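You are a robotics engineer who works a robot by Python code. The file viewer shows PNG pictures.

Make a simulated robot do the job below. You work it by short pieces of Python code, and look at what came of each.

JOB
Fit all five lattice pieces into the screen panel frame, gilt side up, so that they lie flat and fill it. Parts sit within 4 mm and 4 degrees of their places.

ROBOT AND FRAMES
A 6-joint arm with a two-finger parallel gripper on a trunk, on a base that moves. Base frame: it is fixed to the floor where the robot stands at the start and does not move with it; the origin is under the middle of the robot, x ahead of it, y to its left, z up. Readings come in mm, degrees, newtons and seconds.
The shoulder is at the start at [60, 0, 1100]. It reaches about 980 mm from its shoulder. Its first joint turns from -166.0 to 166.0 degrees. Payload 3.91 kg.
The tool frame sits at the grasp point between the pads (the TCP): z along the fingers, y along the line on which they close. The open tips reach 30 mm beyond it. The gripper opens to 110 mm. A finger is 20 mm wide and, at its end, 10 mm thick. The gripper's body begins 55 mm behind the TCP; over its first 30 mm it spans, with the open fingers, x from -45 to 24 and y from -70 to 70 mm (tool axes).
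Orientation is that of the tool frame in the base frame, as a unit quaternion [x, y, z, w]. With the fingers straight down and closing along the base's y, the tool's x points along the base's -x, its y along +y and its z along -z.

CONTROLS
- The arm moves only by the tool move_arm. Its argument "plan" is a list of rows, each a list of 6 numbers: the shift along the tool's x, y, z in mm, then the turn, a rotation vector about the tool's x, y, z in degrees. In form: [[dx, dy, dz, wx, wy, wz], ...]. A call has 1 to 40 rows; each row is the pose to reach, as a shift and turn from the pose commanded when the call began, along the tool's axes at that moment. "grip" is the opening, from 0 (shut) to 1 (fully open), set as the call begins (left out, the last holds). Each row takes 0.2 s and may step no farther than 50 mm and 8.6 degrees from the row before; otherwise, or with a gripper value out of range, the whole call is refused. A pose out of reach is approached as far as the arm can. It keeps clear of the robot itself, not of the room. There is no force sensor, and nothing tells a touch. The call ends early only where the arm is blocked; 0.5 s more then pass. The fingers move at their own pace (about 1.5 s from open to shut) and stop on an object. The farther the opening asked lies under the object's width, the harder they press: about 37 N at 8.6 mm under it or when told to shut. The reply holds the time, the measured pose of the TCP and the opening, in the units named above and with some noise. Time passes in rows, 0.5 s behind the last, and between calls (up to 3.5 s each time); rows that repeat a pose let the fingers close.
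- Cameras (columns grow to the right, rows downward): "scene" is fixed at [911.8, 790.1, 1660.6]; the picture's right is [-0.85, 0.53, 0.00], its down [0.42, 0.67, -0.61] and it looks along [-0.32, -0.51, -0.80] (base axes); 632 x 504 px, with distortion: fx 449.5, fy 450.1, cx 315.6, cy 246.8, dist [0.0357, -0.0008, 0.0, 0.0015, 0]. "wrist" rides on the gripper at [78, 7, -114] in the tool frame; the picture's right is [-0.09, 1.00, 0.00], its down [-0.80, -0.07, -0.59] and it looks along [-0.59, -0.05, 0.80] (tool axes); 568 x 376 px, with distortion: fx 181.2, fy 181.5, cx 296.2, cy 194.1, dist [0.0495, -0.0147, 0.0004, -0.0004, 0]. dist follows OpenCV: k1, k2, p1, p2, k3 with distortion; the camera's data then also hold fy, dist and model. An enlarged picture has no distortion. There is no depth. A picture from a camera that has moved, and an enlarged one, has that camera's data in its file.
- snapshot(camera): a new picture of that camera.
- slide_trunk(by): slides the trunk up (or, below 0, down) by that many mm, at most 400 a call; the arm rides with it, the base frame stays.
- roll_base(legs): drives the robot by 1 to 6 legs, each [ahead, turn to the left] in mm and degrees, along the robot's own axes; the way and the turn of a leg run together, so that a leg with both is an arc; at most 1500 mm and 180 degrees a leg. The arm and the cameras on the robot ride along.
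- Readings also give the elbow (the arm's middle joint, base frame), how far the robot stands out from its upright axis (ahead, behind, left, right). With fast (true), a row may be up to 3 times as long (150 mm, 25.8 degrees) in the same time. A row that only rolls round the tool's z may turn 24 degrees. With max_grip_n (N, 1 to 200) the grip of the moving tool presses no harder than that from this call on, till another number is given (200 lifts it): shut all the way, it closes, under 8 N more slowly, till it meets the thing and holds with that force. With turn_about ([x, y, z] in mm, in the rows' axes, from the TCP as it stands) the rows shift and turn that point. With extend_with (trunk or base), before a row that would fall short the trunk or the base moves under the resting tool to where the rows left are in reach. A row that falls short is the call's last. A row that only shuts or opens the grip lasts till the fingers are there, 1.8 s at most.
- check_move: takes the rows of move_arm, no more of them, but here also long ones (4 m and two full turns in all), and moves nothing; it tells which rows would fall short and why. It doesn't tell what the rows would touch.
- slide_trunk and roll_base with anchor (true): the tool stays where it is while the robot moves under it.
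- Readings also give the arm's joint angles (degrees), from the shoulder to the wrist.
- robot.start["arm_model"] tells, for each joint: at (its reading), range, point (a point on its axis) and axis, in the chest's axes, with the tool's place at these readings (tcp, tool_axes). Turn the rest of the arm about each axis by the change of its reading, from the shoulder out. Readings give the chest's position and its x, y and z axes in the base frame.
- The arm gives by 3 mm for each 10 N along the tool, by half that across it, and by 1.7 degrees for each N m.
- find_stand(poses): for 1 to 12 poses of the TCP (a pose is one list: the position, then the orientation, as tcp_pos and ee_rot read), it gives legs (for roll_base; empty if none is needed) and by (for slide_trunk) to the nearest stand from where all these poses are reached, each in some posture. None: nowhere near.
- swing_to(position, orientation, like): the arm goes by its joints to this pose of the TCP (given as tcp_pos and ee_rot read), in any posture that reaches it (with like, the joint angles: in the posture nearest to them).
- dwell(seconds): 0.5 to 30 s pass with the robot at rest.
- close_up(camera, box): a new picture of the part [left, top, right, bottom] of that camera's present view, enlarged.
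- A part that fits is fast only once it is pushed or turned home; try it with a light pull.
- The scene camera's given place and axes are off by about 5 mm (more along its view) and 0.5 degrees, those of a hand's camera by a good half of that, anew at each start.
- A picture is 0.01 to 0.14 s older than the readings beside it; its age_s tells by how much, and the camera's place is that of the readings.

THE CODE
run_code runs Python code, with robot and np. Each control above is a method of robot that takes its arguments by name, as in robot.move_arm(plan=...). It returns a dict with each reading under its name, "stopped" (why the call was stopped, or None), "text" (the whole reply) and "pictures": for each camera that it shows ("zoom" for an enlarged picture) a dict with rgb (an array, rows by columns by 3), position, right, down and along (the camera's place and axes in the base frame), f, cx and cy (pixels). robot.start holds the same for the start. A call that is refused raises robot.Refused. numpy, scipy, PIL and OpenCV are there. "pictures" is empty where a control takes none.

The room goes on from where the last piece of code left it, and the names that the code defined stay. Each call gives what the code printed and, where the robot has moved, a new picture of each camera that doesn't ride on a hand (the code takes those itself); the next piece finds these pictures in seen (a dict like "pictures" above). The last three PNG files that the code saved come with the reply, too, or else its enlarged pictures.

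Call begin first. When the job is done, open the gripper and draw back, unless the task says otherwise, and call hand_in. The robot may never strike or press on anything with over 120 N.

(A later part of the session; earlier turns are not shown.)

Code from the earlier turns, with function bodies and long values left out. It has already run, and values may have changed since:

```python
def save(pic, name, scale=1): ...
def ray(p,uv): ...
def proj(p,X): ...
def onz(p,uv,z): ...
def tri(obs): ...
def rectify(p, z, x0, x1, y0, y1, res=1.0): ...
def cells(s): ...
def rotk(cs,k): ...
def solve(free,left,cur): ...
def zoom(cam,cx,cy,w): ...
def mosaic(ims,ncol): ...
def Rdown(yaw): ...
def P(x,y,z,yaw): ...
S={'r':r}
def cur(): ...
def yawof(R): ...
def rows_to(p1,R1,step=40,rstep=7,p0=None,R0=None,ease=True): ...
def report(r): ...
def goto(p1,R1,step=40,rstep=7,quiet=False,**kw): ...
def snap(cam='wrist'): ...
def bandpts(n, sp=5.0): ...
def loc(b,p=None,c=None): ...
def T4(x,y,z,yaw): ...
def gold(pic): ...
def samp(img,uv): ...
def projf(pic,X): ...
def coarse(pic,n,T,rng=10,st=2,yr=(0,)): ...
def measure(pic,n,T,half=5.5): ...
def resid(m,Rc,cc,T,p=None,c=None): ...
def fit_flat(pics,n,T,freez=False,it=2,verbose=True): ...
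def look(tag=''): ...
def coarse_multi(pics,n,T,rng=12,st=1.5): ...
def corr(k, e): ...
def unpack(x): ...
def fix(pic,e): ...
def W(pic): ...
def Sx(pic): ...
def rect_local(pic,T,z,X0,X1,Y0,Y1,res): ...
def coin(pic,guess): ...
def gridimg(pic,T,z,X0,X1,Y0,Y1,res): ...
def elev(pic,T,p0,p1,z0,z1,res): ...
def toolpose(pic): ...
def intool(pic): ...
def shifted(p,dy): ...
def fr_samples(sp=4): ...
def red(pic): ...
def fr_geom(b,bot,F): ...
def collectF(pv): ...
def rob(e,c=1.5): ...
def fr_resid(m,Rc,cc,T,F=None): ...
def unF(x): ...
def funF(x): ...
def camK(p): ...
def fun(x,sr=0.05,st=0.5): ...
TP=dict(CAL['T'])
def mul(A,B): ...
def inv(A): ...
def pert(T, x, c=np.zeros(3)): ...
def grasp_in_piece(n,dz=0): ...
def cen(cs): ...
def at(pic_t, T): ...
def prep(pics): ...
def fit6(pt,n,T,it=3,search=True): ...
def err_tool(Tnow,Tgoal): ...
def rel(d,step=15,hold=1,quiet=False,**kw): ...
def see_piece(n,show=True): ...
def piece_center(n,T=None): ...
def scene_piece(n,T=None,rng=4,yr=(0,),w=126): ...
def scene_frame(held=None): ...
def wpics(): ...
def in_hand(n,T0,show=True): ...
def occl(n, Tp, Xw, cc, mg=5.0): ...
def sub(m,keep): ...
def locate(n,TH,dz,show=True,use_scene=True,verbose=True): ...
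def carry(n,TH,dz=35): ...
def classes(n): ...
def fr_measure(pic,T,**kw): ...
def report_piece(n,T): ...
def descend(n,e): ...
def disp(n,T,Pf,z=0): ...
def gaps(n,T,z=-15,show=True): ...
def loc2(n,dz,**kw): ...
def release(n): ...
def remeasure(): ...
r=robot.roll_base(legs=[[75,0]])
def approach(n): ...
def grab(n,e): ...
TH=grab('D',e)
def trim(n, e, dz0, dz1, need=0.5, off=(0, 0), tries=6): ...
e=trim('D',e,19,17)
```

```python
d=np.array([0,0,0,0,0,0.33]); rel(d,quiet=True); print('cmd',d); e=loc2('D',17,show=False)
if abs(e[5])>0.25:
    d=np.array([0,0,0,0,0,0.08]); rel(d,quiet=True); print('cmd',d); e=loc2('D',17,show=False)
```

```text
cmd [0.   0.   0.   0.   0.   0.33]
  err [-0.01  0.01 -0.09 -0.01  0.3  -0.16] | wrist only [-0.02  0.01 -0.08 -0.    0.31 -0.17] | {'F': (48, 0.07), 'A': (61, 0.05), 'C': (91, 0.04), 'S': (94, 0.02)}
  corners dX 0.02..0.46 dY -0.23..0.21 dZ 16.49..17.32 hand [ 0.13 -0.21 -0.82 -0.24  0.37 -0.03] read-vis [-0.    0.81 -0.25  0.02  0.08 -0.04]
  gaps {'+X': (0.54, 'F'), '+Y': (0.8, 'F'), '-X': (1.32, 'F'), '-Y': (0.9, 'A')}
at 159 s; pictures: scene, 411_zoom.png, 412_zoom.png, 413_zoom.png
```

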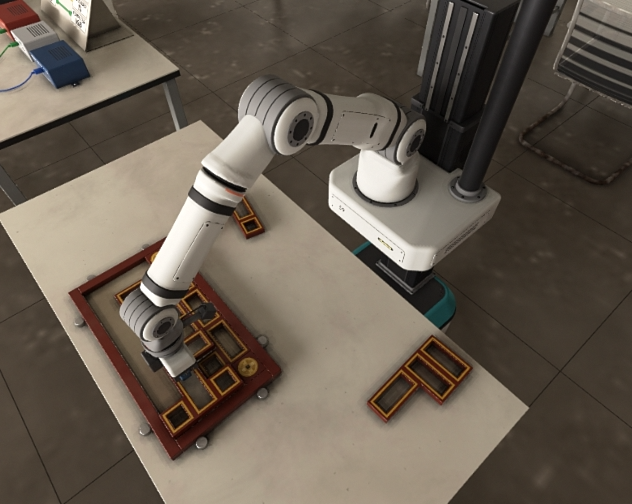

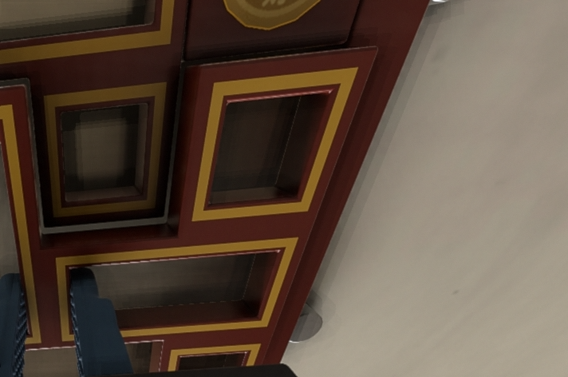

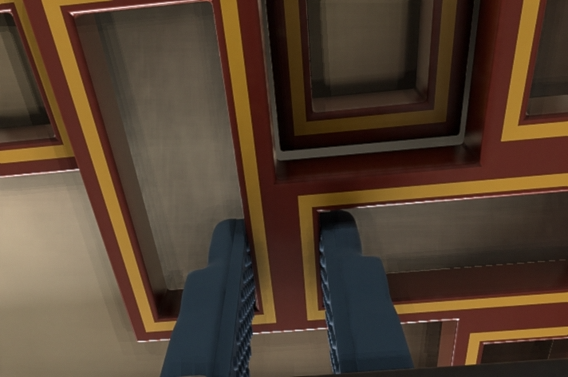

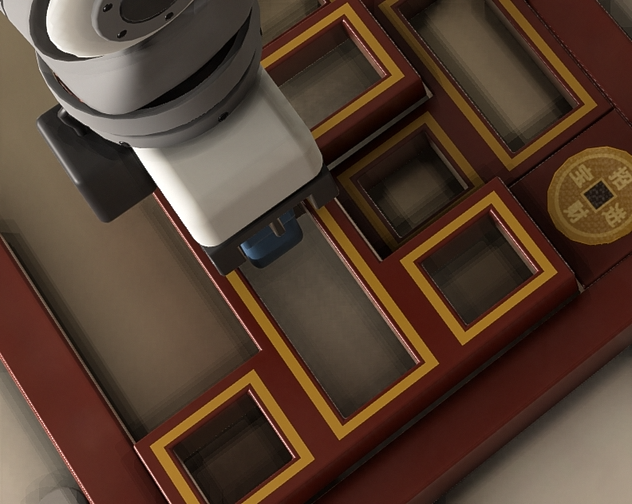

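```python
rel([0.15,0,4.5,0,0,0],step=2); e=loc2('D',12.5)
```

```text
t 160.4 p [954.4 345.6 808.2] yaw 8.95 tilt [ 0.71 -0.29] open 20.1 J [-5.2, 51.7, 0.0, 79.9, -0.4, 47.9, 5.9] chz 1013.1  
  err [ 0.35  0.02 -0.05  0.03  0.3  -0.05] | wrist only [ 0.37  0.07 -0.02  0.05  0.31 -0.07] | {'F': (41, 0.05), 'A': (75, 0.05), 'C': (87, 0.04), 'S': (95, 0.02)}
  corners dX 0.48..0.63 dY -0.07..0.07 dZ 12.02..12.92 hand [ 0.14 -0.22 -0.81 -0.26  0.35 -0.03] read-vis [ 0.21  1.23 -0.44 -0.05  0.08  0.02]
  gaps {'+X': (0.37, 'F'), '+Y': (0.93, 'F'), '-X': (1.58, 'F'), '-Y': (0.87, 'A')}
at 160 s; pictures: scene, m1.png
```

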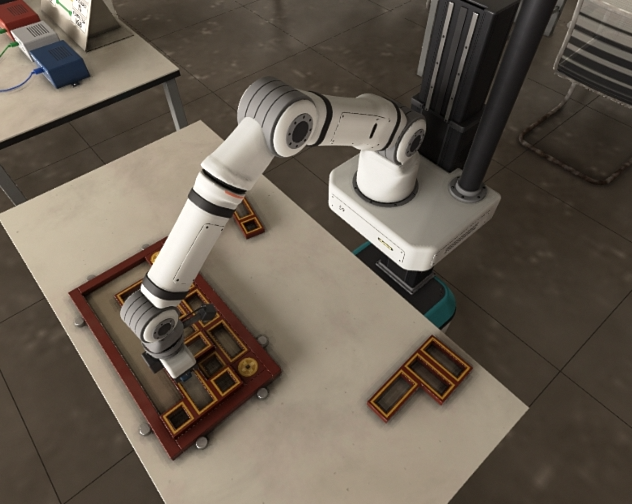

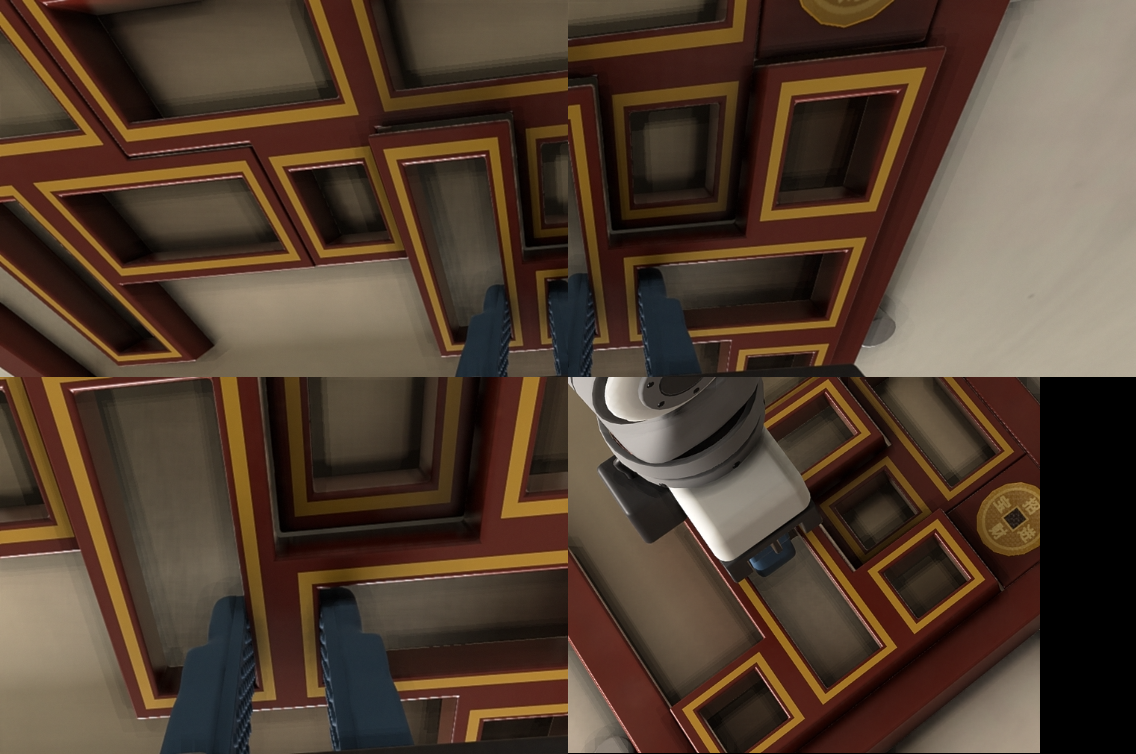

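```python
rel([0.6,0,6,0,0,0],step=3); e=loc2('D',6.5,show=False)
rel([.7*(e[0]+.3),0,4.7+e[2],0,0,0],step=3); e=loc2('D',1.8)
```

```text
t 161.9 p [953.5 345.2 802.9] yaw 8.83 tilt [ 0.71 -0.29] open 20.1 J [-5.2, 52.1, 0.0, 80.1, -0.5, 47.2, 6.0] chz 1013.1  
  err [-0.42 -0.06  0.1  -0.02  0.32 -0.14] | wrist only [-0.44 -0.08  0.1  -0.03  0.33 -0.14] | {'A': (94, 0.07), 'C': (84, 0.04), 'F': (35, 0.06), 'S': (95, 0.02)}
  corners dX -0.36..0.03 dY -0.14..0.24 dZ 6.13..7.02 hand [ 0.14 -0.21 -0.82 -0.24  0.35 -0.04] read-vis [-1.05  0.47 -0.63  0.03  0.09 -0.01]
  gaps {'+X': (0.97, 'F'), '+Y': (0.76, 'F'), '-X': (0.9, 'F'), '-Y': (0.95, 'A')}
t 163.1 p [953.6 346.1 797.7] yaw 8.83 tilt [ 0.71 -0.29] open 20.1 J [-5.2, 52.6, 0.0, 80.0, -0.5, 46.8, 6.0] chz 1013.1  
  err [-0.47  0.05 -0.18 -0.02  0.36 -0.16] | wrist only [-0.56 -0.02 -0.22 -0.04  0.37 -0.13] | {'A': (129, 0.08), 'C': (75, 0.04), 'F': (35, 0.07), 'S': (96, 0.04)}
  corners dX -0.40..0.04 dY -0.28..0.16 dZ 1.09..2.08 hand [ 0.13 -0.21 -0.82 -0.24  0.35 -0.04] read-vis [-0.19  0.52 -0.9  -0.01  0.07 -0.03]
  gaps {'+X': (0.96, 'F'), '+Y': (0.84, 'F'), '-X': (0.89, 'F'), '-Y': (0.85, 'A')}
at 163 s; pictures: scene, m1.png
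```

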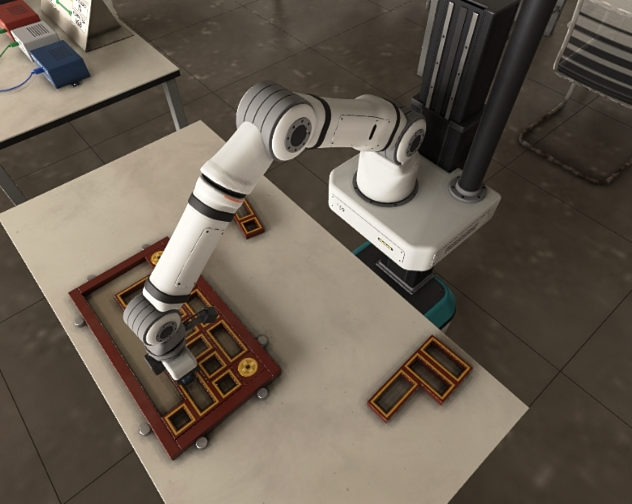

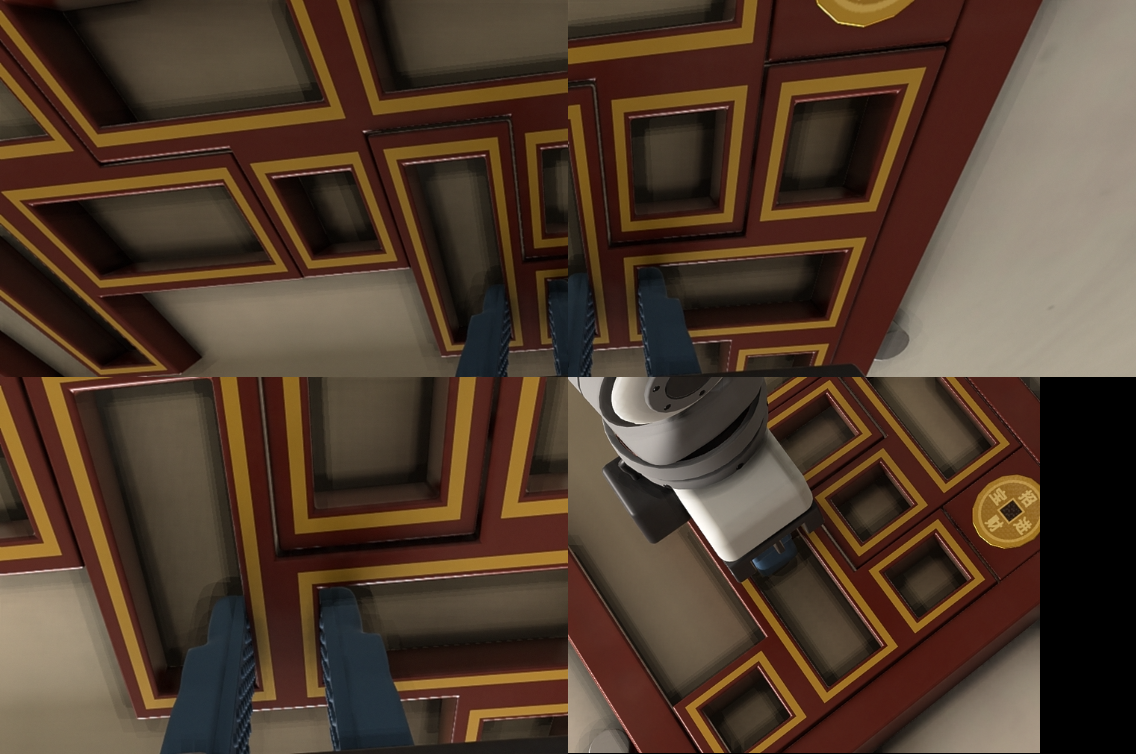

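```python
rel([0.25,0,1.4,0,0,0]); e=loc2('D',0,show=False)
release('D')
goto([720,250,880],Rdown(-20),grip=38/110)
remeasure(); zs=scene_frame()
e,Tp=approach('E')
```

```text
t 163.6 p [954.8 345.6 796.2] yaw 8.83 tilt [ 0.71 -0.29] open 20.1 J [-5.2, 52.7, 0.0, 79.9, -0.5, 46.8, 6.0] chz 1013.1  
  err [-0.01  0.03  1.08 -0.03  0.32 -0.15] | wrist only [-0.06 -0.04  1.01 -0.05  0.31 -0.13] | {'A': (128, 0.07), 'C': (74, 0.04), 'F': (35, 0.09), 'S': (95, 0.03)}
  corners dX 0.03..0.44 dY -0.25..0.16 dZ 0.59..1.48 hand [ 0.14 -0.21 -0.82 -0.24  0.35 -0.03] read-vis [-0.32  0.23  0.48  0.02  0.11 -0.04]
  gaps {'+X': (0.56, 'F'), '+Y': (0.84, 'F'), '-X': (1.31, 'F'), '-Y': (0.87, 'A')}
t 164.8 p [951.8 345.5 798.1] yaw 8.83 tilt [ 0.71 -0.29] open 34.1 J [-5.2, 52.6, 0.0, 80.2, -0.5, 46.7, 6.0] chz 1013.1  
after opening [ 1.18  0.02 -0.63  0.03  0.3  -0.02]
t 166.3 p [952.2 346.  822.1] yaw 8.83 tilt [ 0.71 -0.29] open 34.1 J [-5.2, 50.5, 0.0, 80.0, -0.5, 49.0, 6.0] chz 1013.1  
t 167.5 p [952.5 345.6 872. ] yaw 8.84 tilt [ 0.83 -0.28] open 34.1 J [-5.3, 46.3, 0.0, 79.3, -0.4, 53.8, 6.0] chz 1013.1  
t 169.7 p [719.5 251.7 881.5] yaw -20.28 tilt [-0.77  0.25] open 37.9 J [0.1, 18.8, 0.0, 128.9, 0.6, 32.8, 28.9] chz 1013.1  
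A moved [-0.57 -0.17  0.  ] yaw 98.95 was 98.93
A lies: dX -0.62..-0.55 dY -0.10..-0.07 dZ 0.00..0.00 rot [0.   0.   0.02]
C moved [-0.41 -0.07  0.  ] yaw -81.17 was -81.07
C lies: dX -0.52..-0.25 dY -0.16..0.11 dZ 0.00..0.00 rot [-0.   0.  -0.1]
D moved [ 0.31 -0.12  0.  ] yaw 8.81 was 8.93
D lies: dX 0.11..0.43 dY -0.34..-0.02 dZ 0.00..0.00 rot [ 0.    0.   -0.12]
frame shift [0.05 0.1  0.  ] 248
E moved [-0.03 -0.02 -0.04] yaw 11.9 was 11.9
t 172.7 p [562.8 591.8 873.2] yaw -77.98 tilt [ 0.52 -0.27] open 37.9 J [-51.3, 26.9, 0.0, 116.5, -0.9, 36.5, 139.1] chz 1013.1  
t 173.8 p [565.4 595.  832. ] yaw -77.82 tilt [-0.02  0.16] open 37.9 J [-51.0, 31.8, 0.0, 116.6, -0.1, 31.5, 138.1] chz 1013.1  
E n 248 rms 0.041 to grasp [-1.46 -0.17 39.92  0.18 -0.07  0.32] reading-vision [-0.22  0.52  0.65 -0.06 -0.07 -0.01]
at 174 s; pictures: scene, m2.png, m1.png
```

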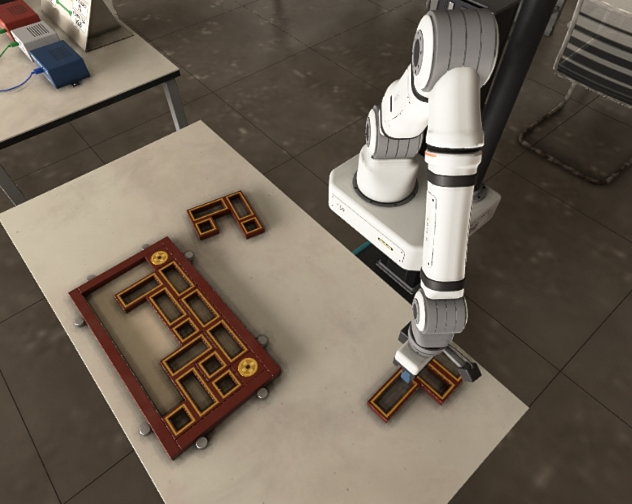

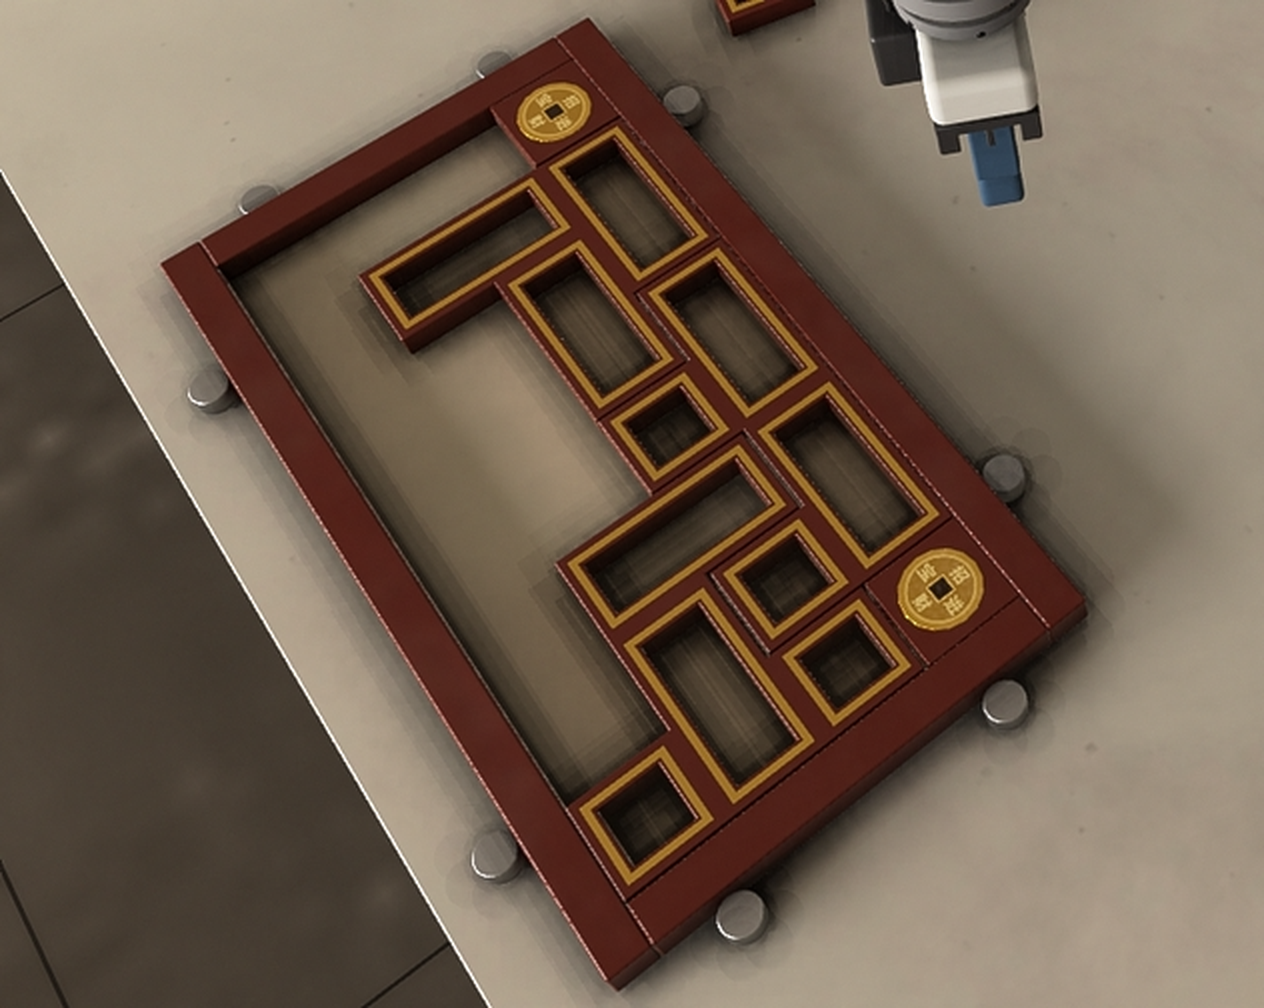

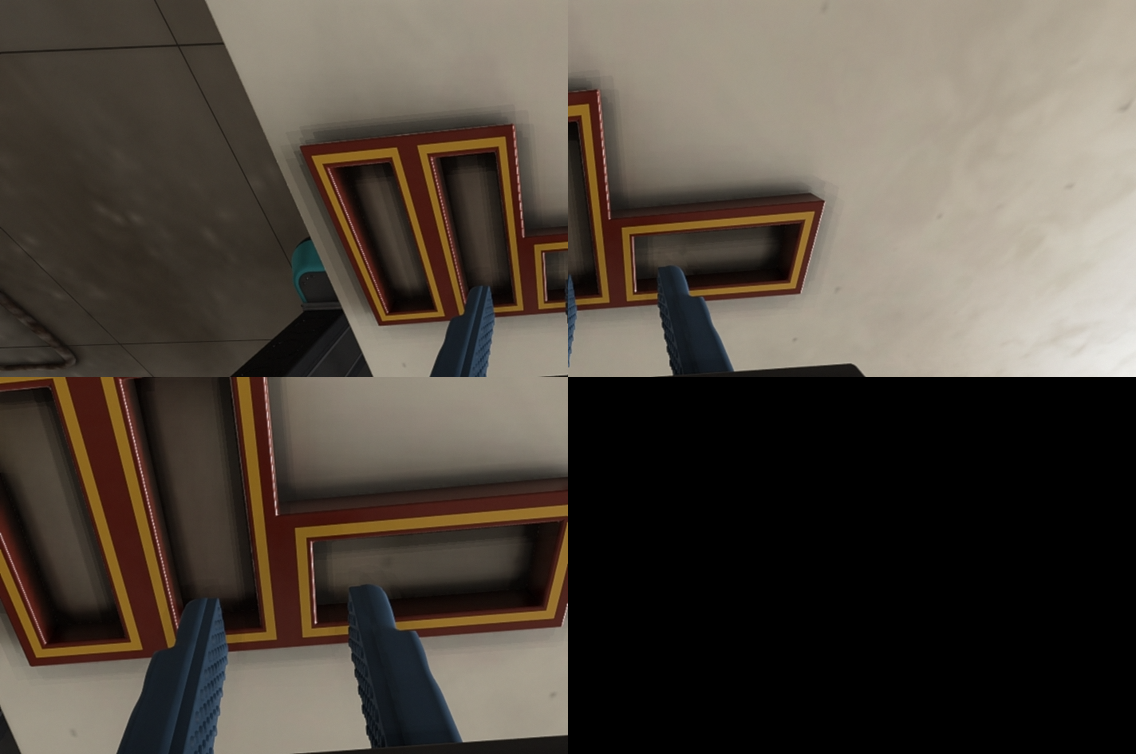

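```python
e,Tp=descend('E',e)
TH=grab('E',e)
carry('E',TH,32); e=loc2('E',32); classes('E')
```

```text
t 174.9 p [565.9 592.4 811.9] yaw -78.23 tilt [-0.57  0.02] open 37.9 J [-50.6, 34.3, 0.0, 116.6, 1.0, 29.4, 137.3] chz 1013.1  
E n 234 rms 0.040 to grasp [ 0.43 -0.06 18.41 -0.55 -0.07 -0.22] reading-vision [-0.69 -0.53 -0.27 -0.09  0.15 -0.01]
t 176.0 p [565.9 593.8 795.3] yaw -78.23 tilt [-0.22 -0.27] open 37.9 J [-50.9, 36.2, 0.0, 116.5, 0.0, 27.5, 138.5] chz 1013.1  
E n 193 rms 0.037 to grasp [ 0.05  0.29  3.15 -0.15  0.27 -0.17] reading-vision [ 0.94  0.41  1.17 -0.05  0.09  0.01]
t 176.5 p [566.1 595.4 793.7] yaw -78.23 tilt [0.14 0.18] open 37.9 J [-50.9, 36.4, 0.0, 116.8, -0.1, 26.5, 138.5] chz 1013.1  
E n 193 rms 0.034 to grasp [-0.25  0.04  0.71  0.08  0.02 -0.19] reading-vision [ 0.62  1.22  1.15 -0.17  0.18  0.07]
t 179.2 p [567.1 594.3 792.3] yaw -78.23 tilt [0.06 0.25] open 19.9 J [-50.9, 36.5, 0.0, 116.8, 0.0, 26.5, 138.4] chz 1013.1  
E n 186 rms 0.033 to grasp [-0.23 -0.02 -0.51  0.17 -0.07 -0.1 ] reading-vision [ 0.82  0.95  0.37 -0.07  0.05  0.04]
t 180.7 p [565.8 594.4 828. ] yaw -78.23 tilt [0.14 0.18] open 19.9 J [-50.9, 32.2, 0.0, 116.8, -0.1, 30.8, 138.6] chz 1013.1  
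E in hand: n 187 rms 0.033 vs nominal [-0.23 -0.01 -0.52  0.16 -0.07 -0.09]
t 186.4 p [1012.6  303.9  868.7] yaw 9.06 tilt [-0.24  0.1 ] open 19.9 J [-0.5, 54.4, 0.0, 63.8, 0.1, 62.0, 0.7] chz 1013.1  
t 187.6 p [1013.3  302.7  826.8] yaw 8.95 tilt [-0.25  0.21] open 19.9 J [-0.3, 57.3, 0.0, 64.7, 0.1, 58.2, 0.6] chz 1013.1  
  err [ 0.27  0.35 -1.   -0.09 -0.1   0.09] | wrist only [ 0.27  0.4  -0.96 -0.07 -0.11  0.08] | {'F': (96, 0.26), 'A': (17, 0.02), 'C': (62, 0.02), 'D': (108, 0.03), 'S': (63, 0.03)}
  corners dX 0.04..0.36 dY -0.53..-0.36 dZ 30.78..31.30 hand [-0.23 -0.02 -0.5   0.15 -0.07 -0.07] read-vis [ 0.89  0.31  0.24 -0.05  0.12  0.05]
  gaps {'+X': (0.64, 'F'), '-X': (0.71, 'D'), '+Y': (1.02, 'D')}
{(0, -1, 1, 0): (21, -0.02), (0, 1, 0, 1): (9, 0.11), (1, 0, 1, 0): (24, -0.41)}
{(0, 1, 1, 0): (32, -0.28), (1, 0, 1, 0): (10, -0.24)}
at 188 s; pictures: scene, m1.png
```

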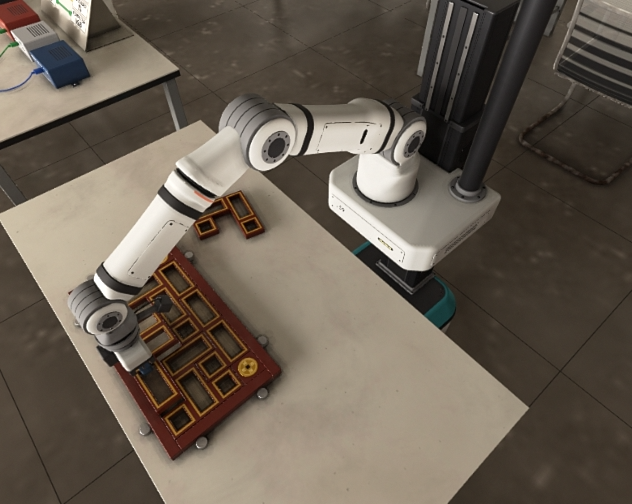

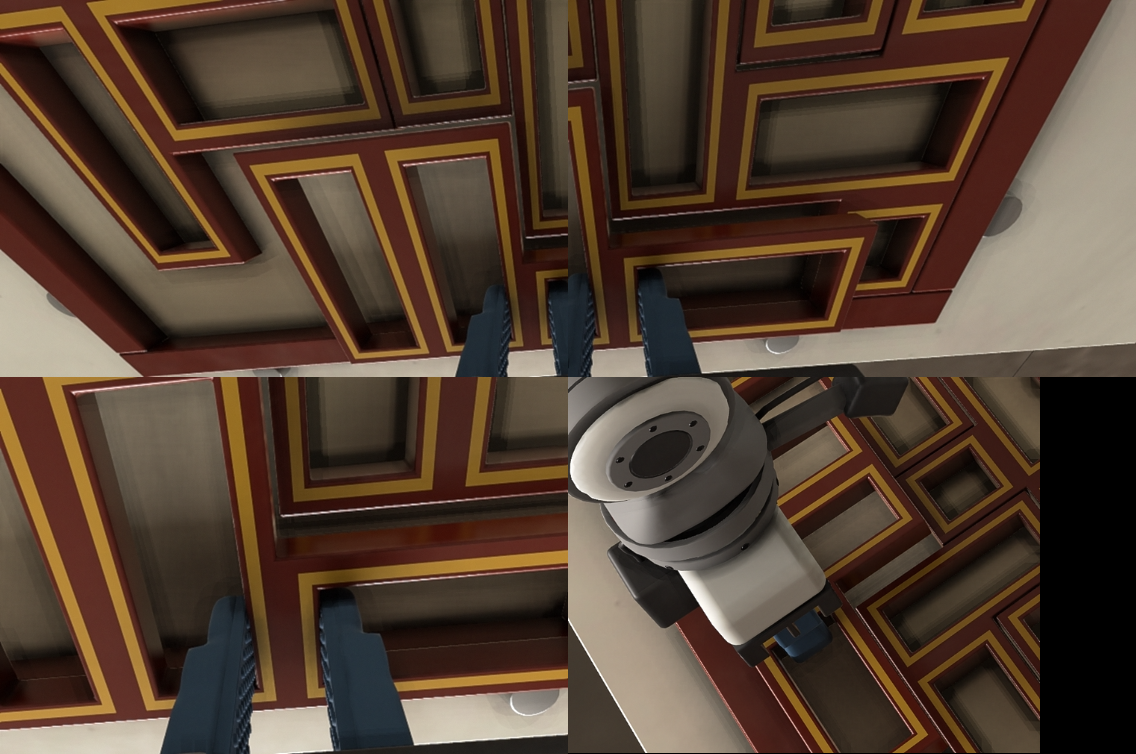

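```python
rel([0,0,13.5,0,0,0],step=5); e=loc2('E',17.5)
```

```text
t 188.9 p [1013.3  302.   814.1] yaw 8.95 tilt [-0.25  0.21] open 19.9 J [-0.3, 58.3, 0.0, 64.9, 0.1, 57.0, 0.6] chz 1013.1  
  err [ 0.04  0.37 -0.24 -0.07 -0.03  0.09] | wrist only [ 0.01  0.41 -0.2  -0.05 -0.02  0.08] | {'F': (139, 0.18), 'A': (15, 0.02), 'C': (52, 0.03), 'D': (81, 0.03), 'S': (63, 0.02)}
  corners dX -0.14..0.19 dY -0.53..-0.37 dZ 17.12..17.42 hand [-0.23 -0.02 -0.5   0.15 -0.07 -0.06] read-vis [ 0.91  0.19 -0.35  0.01  0.17  0.05]
  gaps {'+X': (0.81, 'F'), '-X': (0.53, 'D'), '+Y': (1.03, 'D')}
at 189 s; pictures: scene, m1.png
```

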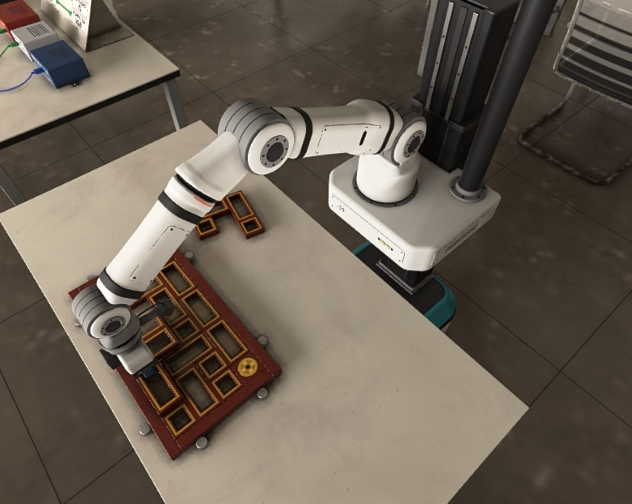

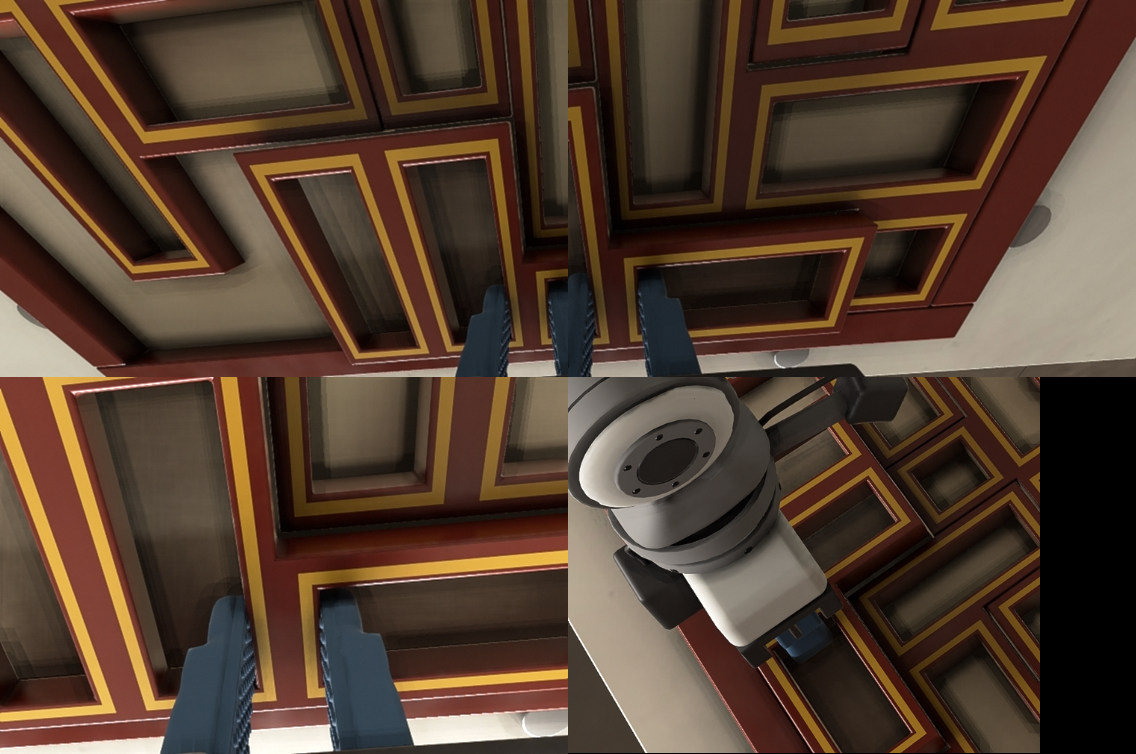

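```python
rel([-0.05,0,4.5,0,0,0],step=2); e=loc2('E',12.8)
```

```text
t 190.2 p [1013.8  302.4  810.1] yaw 8.95 tilt [-0.25  0.21] open 19.9 J [-0.3, 58.7, 0.0, 64.7, 0.1, 56.8, 0.6] chz 1013.1  
  err [ 0.5   0.32  0.69 -0.06 -0.04  0.05] | wrist only [ 0.51  0.36  0.73 -0.05 -0.04  0.05] | {'F': (116, 0.18), 'A': (13, 0.02), 'C': (53, 0.02), 'D': (83, 0.04), 'S': (64, 0.03)}
  corners dX 0.38..0.57 dY -0.43..-0.33 dZ 13.36..13.66 hand [-0.23 -0.02 -0.5   0.15 -0.07 -0.06] read-vis [ 0.49  1.19 -0.23  0.01  0.14 -0.03]
  gaps {'+X': (0.43, 'F'), '-X': (1.06, 'D'), '+Y': (0.99, 'D')}
at 190 s; pictures: scene, m1.png
```

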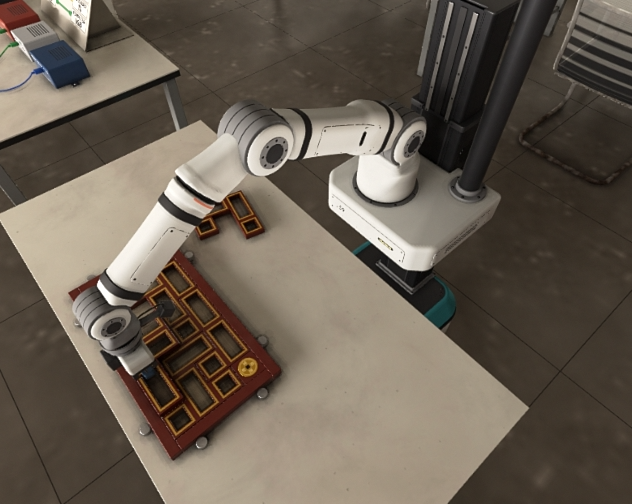

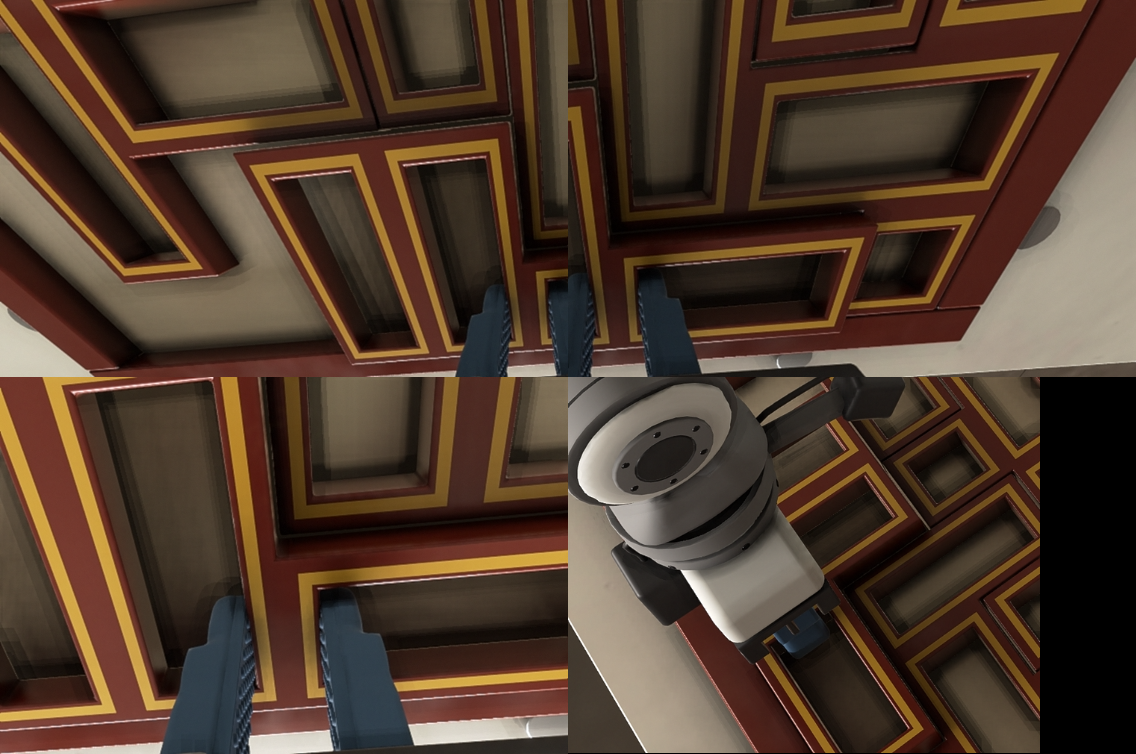

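```python
rel([0.15,0,5,0,0,0],step=2.5); e=loc2('E',8.3,show=False)
assert e[2]<1.5
rel([0,0.6,6+e[2],0,0,0],step=3); e=loc2('E',2.3)
```

```text
t 191.5 p [1012.8  302.8  804.8] yaw 8.95 tilt [-0.25  0.21] open 19.9 J [-0.3, 59.1, 0.0, 64.8, 0.1, 56.3, 0.6] chz 1013.1  
  err [ 0.37  0.36 -0.35 -0.06 -0.11  0.02] | wrist only [ 0.42  0.39 -0.35 -0.05 -0.12  0.01] | {'F': (93, 0.18), 'A': (14, 0.04), 'C': (53, 0.01), 'D': (102, 0.03), 'S': (63, 0.11)}
  corners dX 0.27..0.34 dY -0.42..-0.39 dZ 7.79..8.20 hand [-0.22 -0.03 -0.49  0.14 -0.08 -0.06] read-vis [ 1.13  0.16 -0.69  0.03  0.12 -0.05]
  gaps {'+X': (0.66, 'F'), '-X': (0.95, 'D'), '+Y': (1.04, 'D')}
t 192.6 p [1013.4  303.9  798.9] yaw 8.95 tilt [-0.25  0.21] open 19.9 J [-0.4, 59.5, 0.0, 64.9, 0.1, 55.7, 0.7] chz 1013.1  
  err [ 0.09 -0.64 -0.13 -0.06 -0.1  -0.02] | wrist only [ 0.11 -0.61 -0.12 -0.05 -0.11 -0.02] | {'F': (53, 0.4), 'A': (13, 0.04), 'C': (52, 0.01), 'D': (131, 0.04), 'S': (63, 0.12)}
  corners dX -0.01..0.06 dY 0.60..0.63 dZ 2.01..2.42 hand [-0.22 -0.03 -0.5   0.14 -0.08 -0.05] read-vis [ 0.21  1.04 -0.21 -0.04  0.09 -0.08]
  gaps {'+X': (0.94, 'F'), '-X': (0.73, 'D'), '+Y': (0.06, 'D')}
at 193 s; pictures: scene, m1.png
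```

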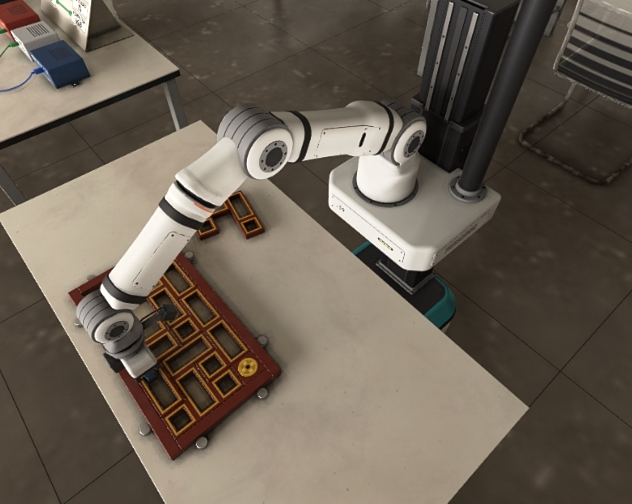

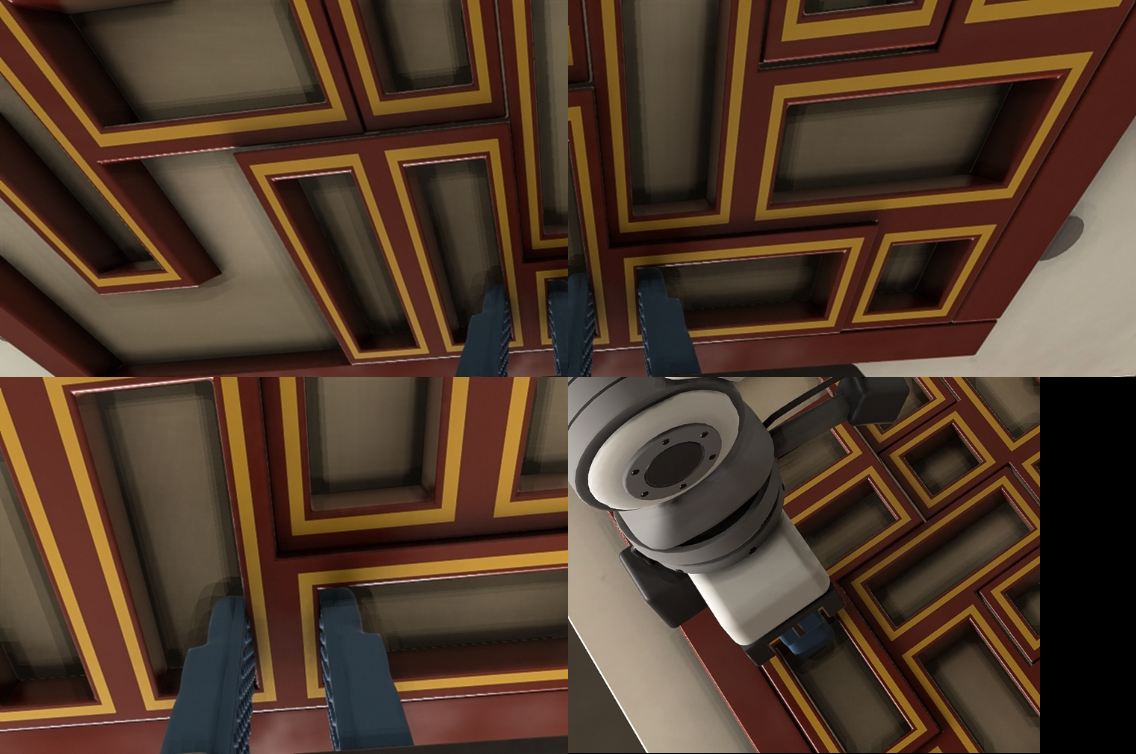

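```python
rel([0,0,2.1,0,0,0]); e=loc2('E',0,show=False)
release('E')
Tg=mul(TP['B'],grasp_in_piece('B',40))
goto([Tg[1][0],Tg[1][1],875],Tg[0],step=35,grip=38/110)
remeasure(); zs=scene_frame()
e,Tp=approach('B')
```

```text
t 193.3 p [1012.7  303.2  797.5] yaw 8.95 tilt [-0.25  0.21] open 19.9 J [-0.4, 59.7, 0.0, 64.9, 0.2, 55.5, 0.6] chz 1013.1  
  err [ 0.3  -0.66  0.05 -0.06 -0.07 -0.01] | wrist only [ 0.33 -0.63  0.07 -0.06 -0.07 -0.01] | {'F': (49, 0.45), 'A': (13, 0.05), 'C': (49, 0.03), 'D': (137, 0.05), 'S': (63, 0.14)}
  corners dX 0.24..0.28 dY 0.62..0.64 dZ -0.09..0.26 hand [-0.22 -0.03 -0.49  0.13 -0.09 -0.05] read-vis [ 0.64 -0.29 -0.85 -0.02  0.03 -0.09]
  gaps {'+X': (0.72, 'F'), '-X': (0.96, 'D'), '+Y': (0.04, 'D')}
t 194.7 p [1012.7  302.7  797.1] yaw 8.95 tilt [-0.25  0.21] open 34.0 J [-0.4, 59.8, 0.0, 64.9, 0.1, 55.5, 0.6] chz 1013.1  
after opening [-0.06  0.14  0.33 -0.04 -0.01 -0.01]
t 196.2 p [1013.1  301.9  822.1] yaw 8.95 tilt [-0.25  0.21] open 34.0 J [-0.4, 57.8, 0.0, 64.6, 0.1, 57.7, 0.6] chz 1013.1  
t 197.4 p [1012.2  299.9  873.1] yaw 8.95 tilt [-0.13  0.22] open 34.0 J [-0.3, 54.0, 0.0, 64.0, 0.1, 62.2, 0.6] chz 1013.1  
t 201.2 p [678.4 -32.2 873.7] yaw -93.56 tilt [0.01 0.16] open 37.8 J [41.7, 21.2, 0.0, 126.5, 0.3, 32.3, 61.0] chz 1013.1  
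A moved [-0.57 -0.18  0.  ] yaw 98.95 was 98.93
A lies: dX -0.62..-0.55 dY -0.10..-0.07 dZ 0.00..0.00 rot [0.   0.   0.02]
C moved [-0.41 -0.08  0.  ] yaw -81.16 was -81.07
C lies: dX -0.52..-0.26 dY -0.16..0.11 dZ 0.00..0.00 rot [-0.   0.  -0.1]
D moved [0.04 0.07 0.  ] yaw 9.02 was 8.93
D lies: dX -0.06..0.18 dY -0.04..0.20 dZ 0.00..0.00 rot [0.   0.   0.09]
E moved [-0.05  0.18  0.  ] yaw 99.0 was 98.93
E lies: dX -0.17..0.08 dY 0.12..0.24 dZ 0.00..0.00 rot [0.   0.   0.07]
frame shift [0.05 0.14 0.  ] 260
B moved [-0.06 -0.06 -0.03] yaw -3.67 was -3.69
t 202.1 p [678.2 -37.3 875.8] yaw -93.97 tilt [-0.17 -0.16] open 37.8 J [42.0, 21.3, 0.0, 126.1, -0.3, 32.7, 61.5] chz 1013.1  
t 203.5 p [679.2 -33.1 832.9] yaw -93.97 tilt [-0.17 -0.16] open 37.8 J [41.6, 26.6, 0.0, 127.1, -0.3, 26.4, 61.9] chz 1013.1  
B n 229 rms 0.037 to grasp [-3.06  1.31 39.99 -0.14  0.12 -0.24] reading-vision [-0.19  1.39  1.02 -0.    0.17  0.03]
at 204 s; pictures: scene, m2.png, m1.png
```

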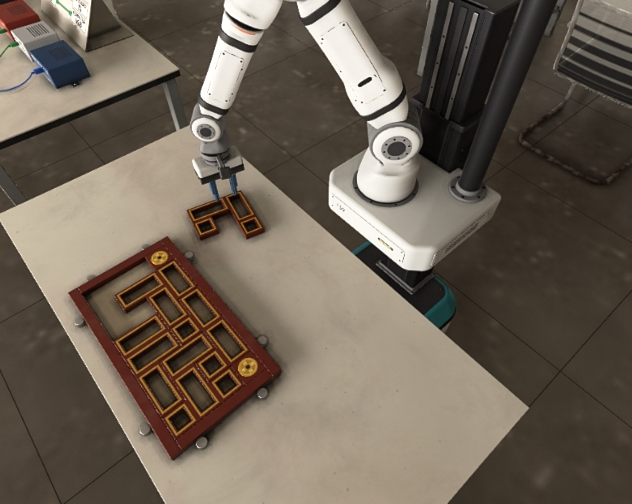

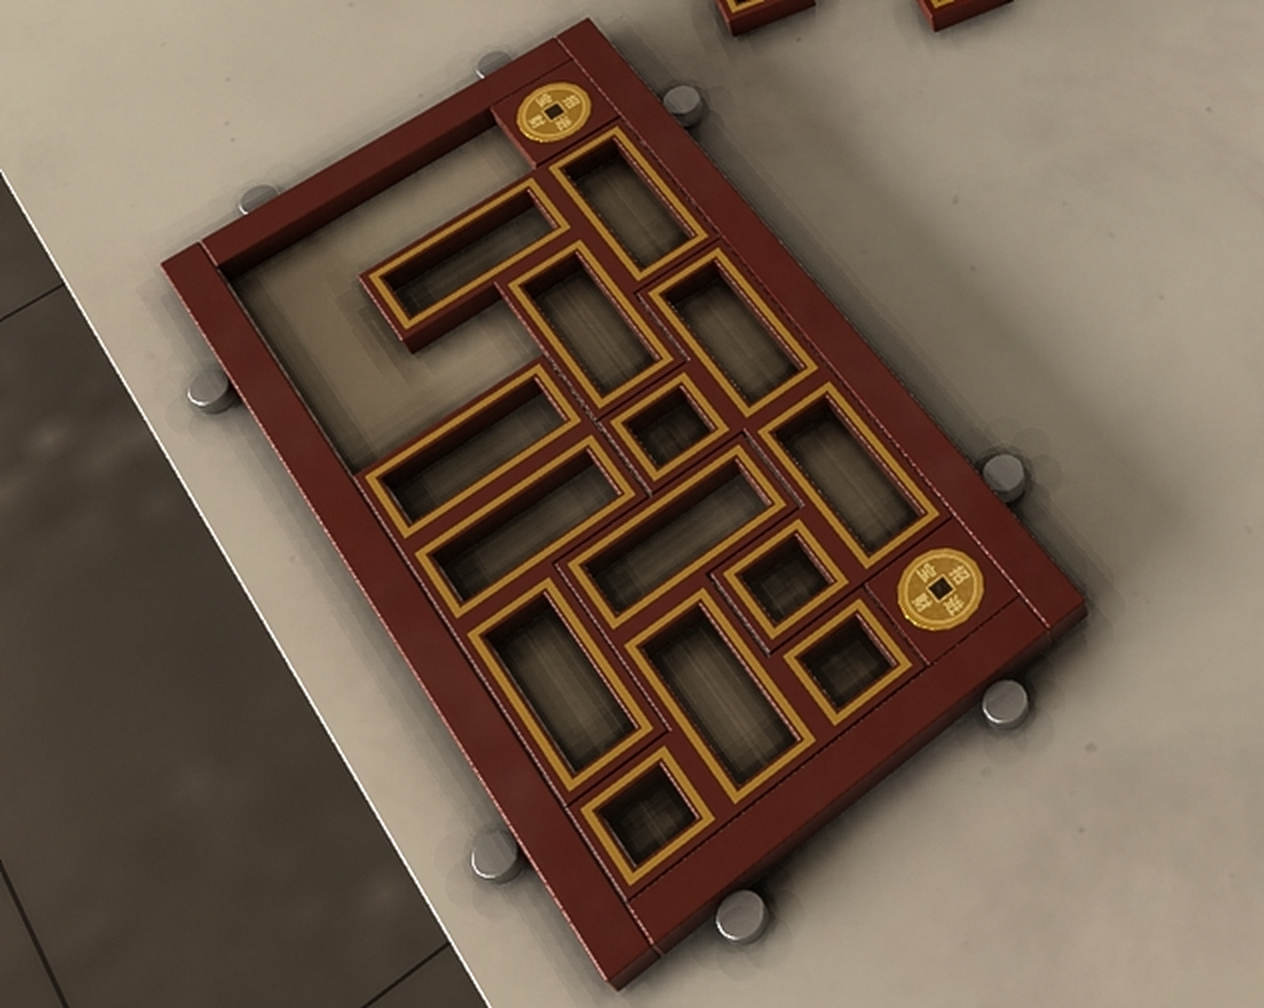

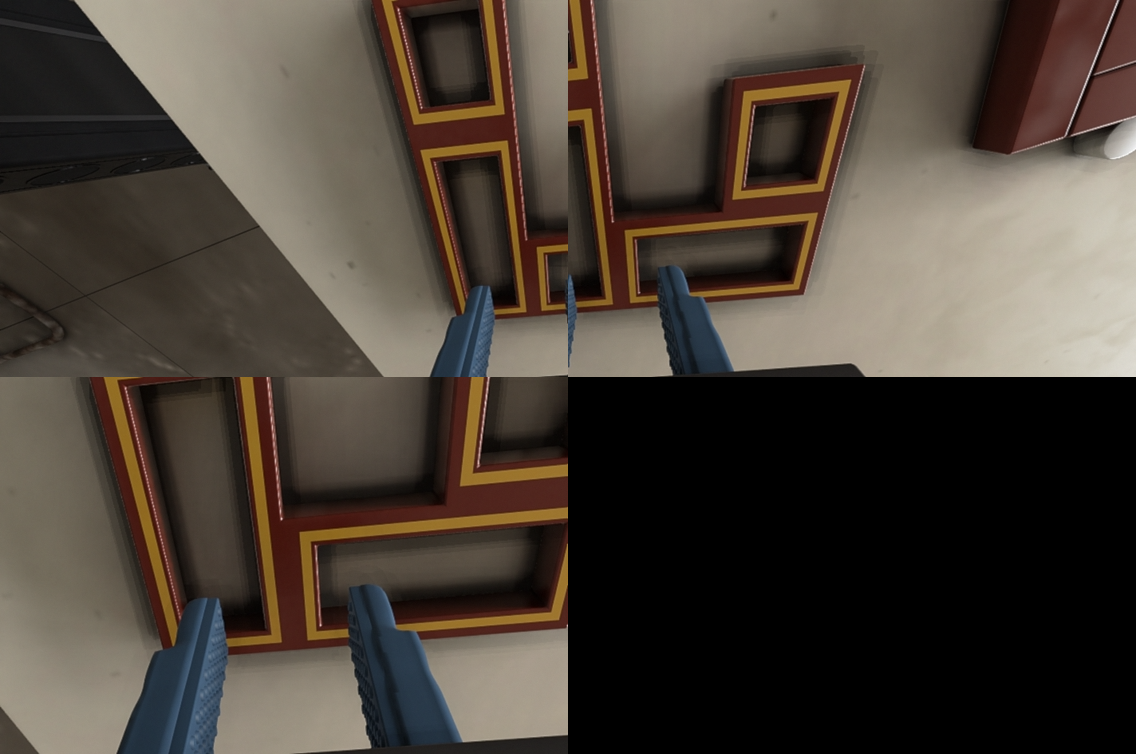

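```python
e,Tp=descend('B',e)
TH=grab('B',e)
carry('B',TH,32); e=loc2('B',32); classes('B')
```

```text
t 204.7 p [679.5 -37.5 812.6] yaw -93.49 tilt [0.17 0.32] open 37.8 J [42.3, 29.6, 0.0, 126.8, 0.9, 23.7, 59.6] chz 1013.1  
B n 213 rms 0.033 to grasp [ 0.91 -0.12 19.03  0.13 -0.32  0.25] reading-vision [ 2.03 -0.05 -0.5   0.05  0.1  -0.01]
t 206.0 p [679.9 -35.8 796.6] yaw -93.49 tilt [0.09 0.24] open 37.8 J [42.1, 31.9, 0.0, 126.7, 0.9, 21.4, 59.7] chz 1013.1  
B n 181 rms 0.033 to grasp [-0.25 -0.64  2.73  0.12 -0.31  0.26] reading-vision [ 0.74  0.09  0.99 -0.01  0.02 -0.01]
t 206.7 p [678.1 -35.9 793.6] yaw -93.49 tilt [-0.17 -0.16] open 37.8 J [42.0, 32.3, 0.0, 126.9, -0.4, 20.9, 61.2] chz 1013.1  
B n 181 rms 0.036 to grasp [-0.18  0.66 -0.24 -0.14  0.12  0.27] reading-vision [ 0.48 -0.19  0.23 -0.05 -0.03  0.  ]
t 209.0 p [678.6 -35.5 794.7] yaw -93.73 tilt [-0.01 -0.16] open 20.0 J [41.9, 32.1, 0.0, 127.0, -0.5, 20.7, 61.5] chz 1013.1  
B n 173 rms 0.030 to grasp [-0.19 -0.09  0.25  0.02  0.27  0.12] reading-vision [ 0.17  0.13 -0.46 -0.1   0.13  0.12]
t 210.5 p [679.6 -35.7 828.5] yaw -93.73 tilt [-0.01 -0.16] open 20.0 J [41.9, 27.3, 0.0, 127.0, -0.5, 25.6, 61.5] chz 1013.1  
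B in hand: n 172 rms 0.030 vs nominal [-0.19 -0.1   0.25  0.01  0.28  0.12]
t 216.2 p [1044.9   97.1  870.5] yaw 8.95 tilt [0.66 0.4 ] open 20.0 J [16.6, 58.5, 0.0, 55.3, 0.6, 65.6, -16.5] chz 1013.1  
t 217.7 p [1044.4   98.2  828.3] yaw 9.06 tilt [-0.33 -0.14] open 20.0 J [16.4, 61.9, 0.0, 55.0, -0.2, 63.3, -16.0] chz 1013.1  
  err [-1.05 -0.61 -0.44 -0.15 -0.49 -0.04] | wrist only [-1.   -0.58 -0.44 -0.14 -0.49 -0.03] | {'F': (104, 0.1), 'E': (77, 0.03), 'S': (111, 0.01)}
  corners dX -1.38..-1.27 dY 0.50..0.60 dZ 31.07..32.81 hand [-0.16 -0.1   0.28  0.02  0.28  0.1 ] read-vis [-0.77 -1.29  0.23 -0.03  0.07 -0.01]
  gaps {'-X': (-0.38, 'F'), '+Y': (0.31, 'C'), '-Y': (1.49, 'F'), '+X': (2.28, 'F')}
{(0, -1, 1, 0): (41, 0.0)}
{(1, 0, 1, 0): (38, -0.21)}
{(0, -1, 1, 0): (25, -0.01)}
at 218 s; pictures: scene, m1.png
```

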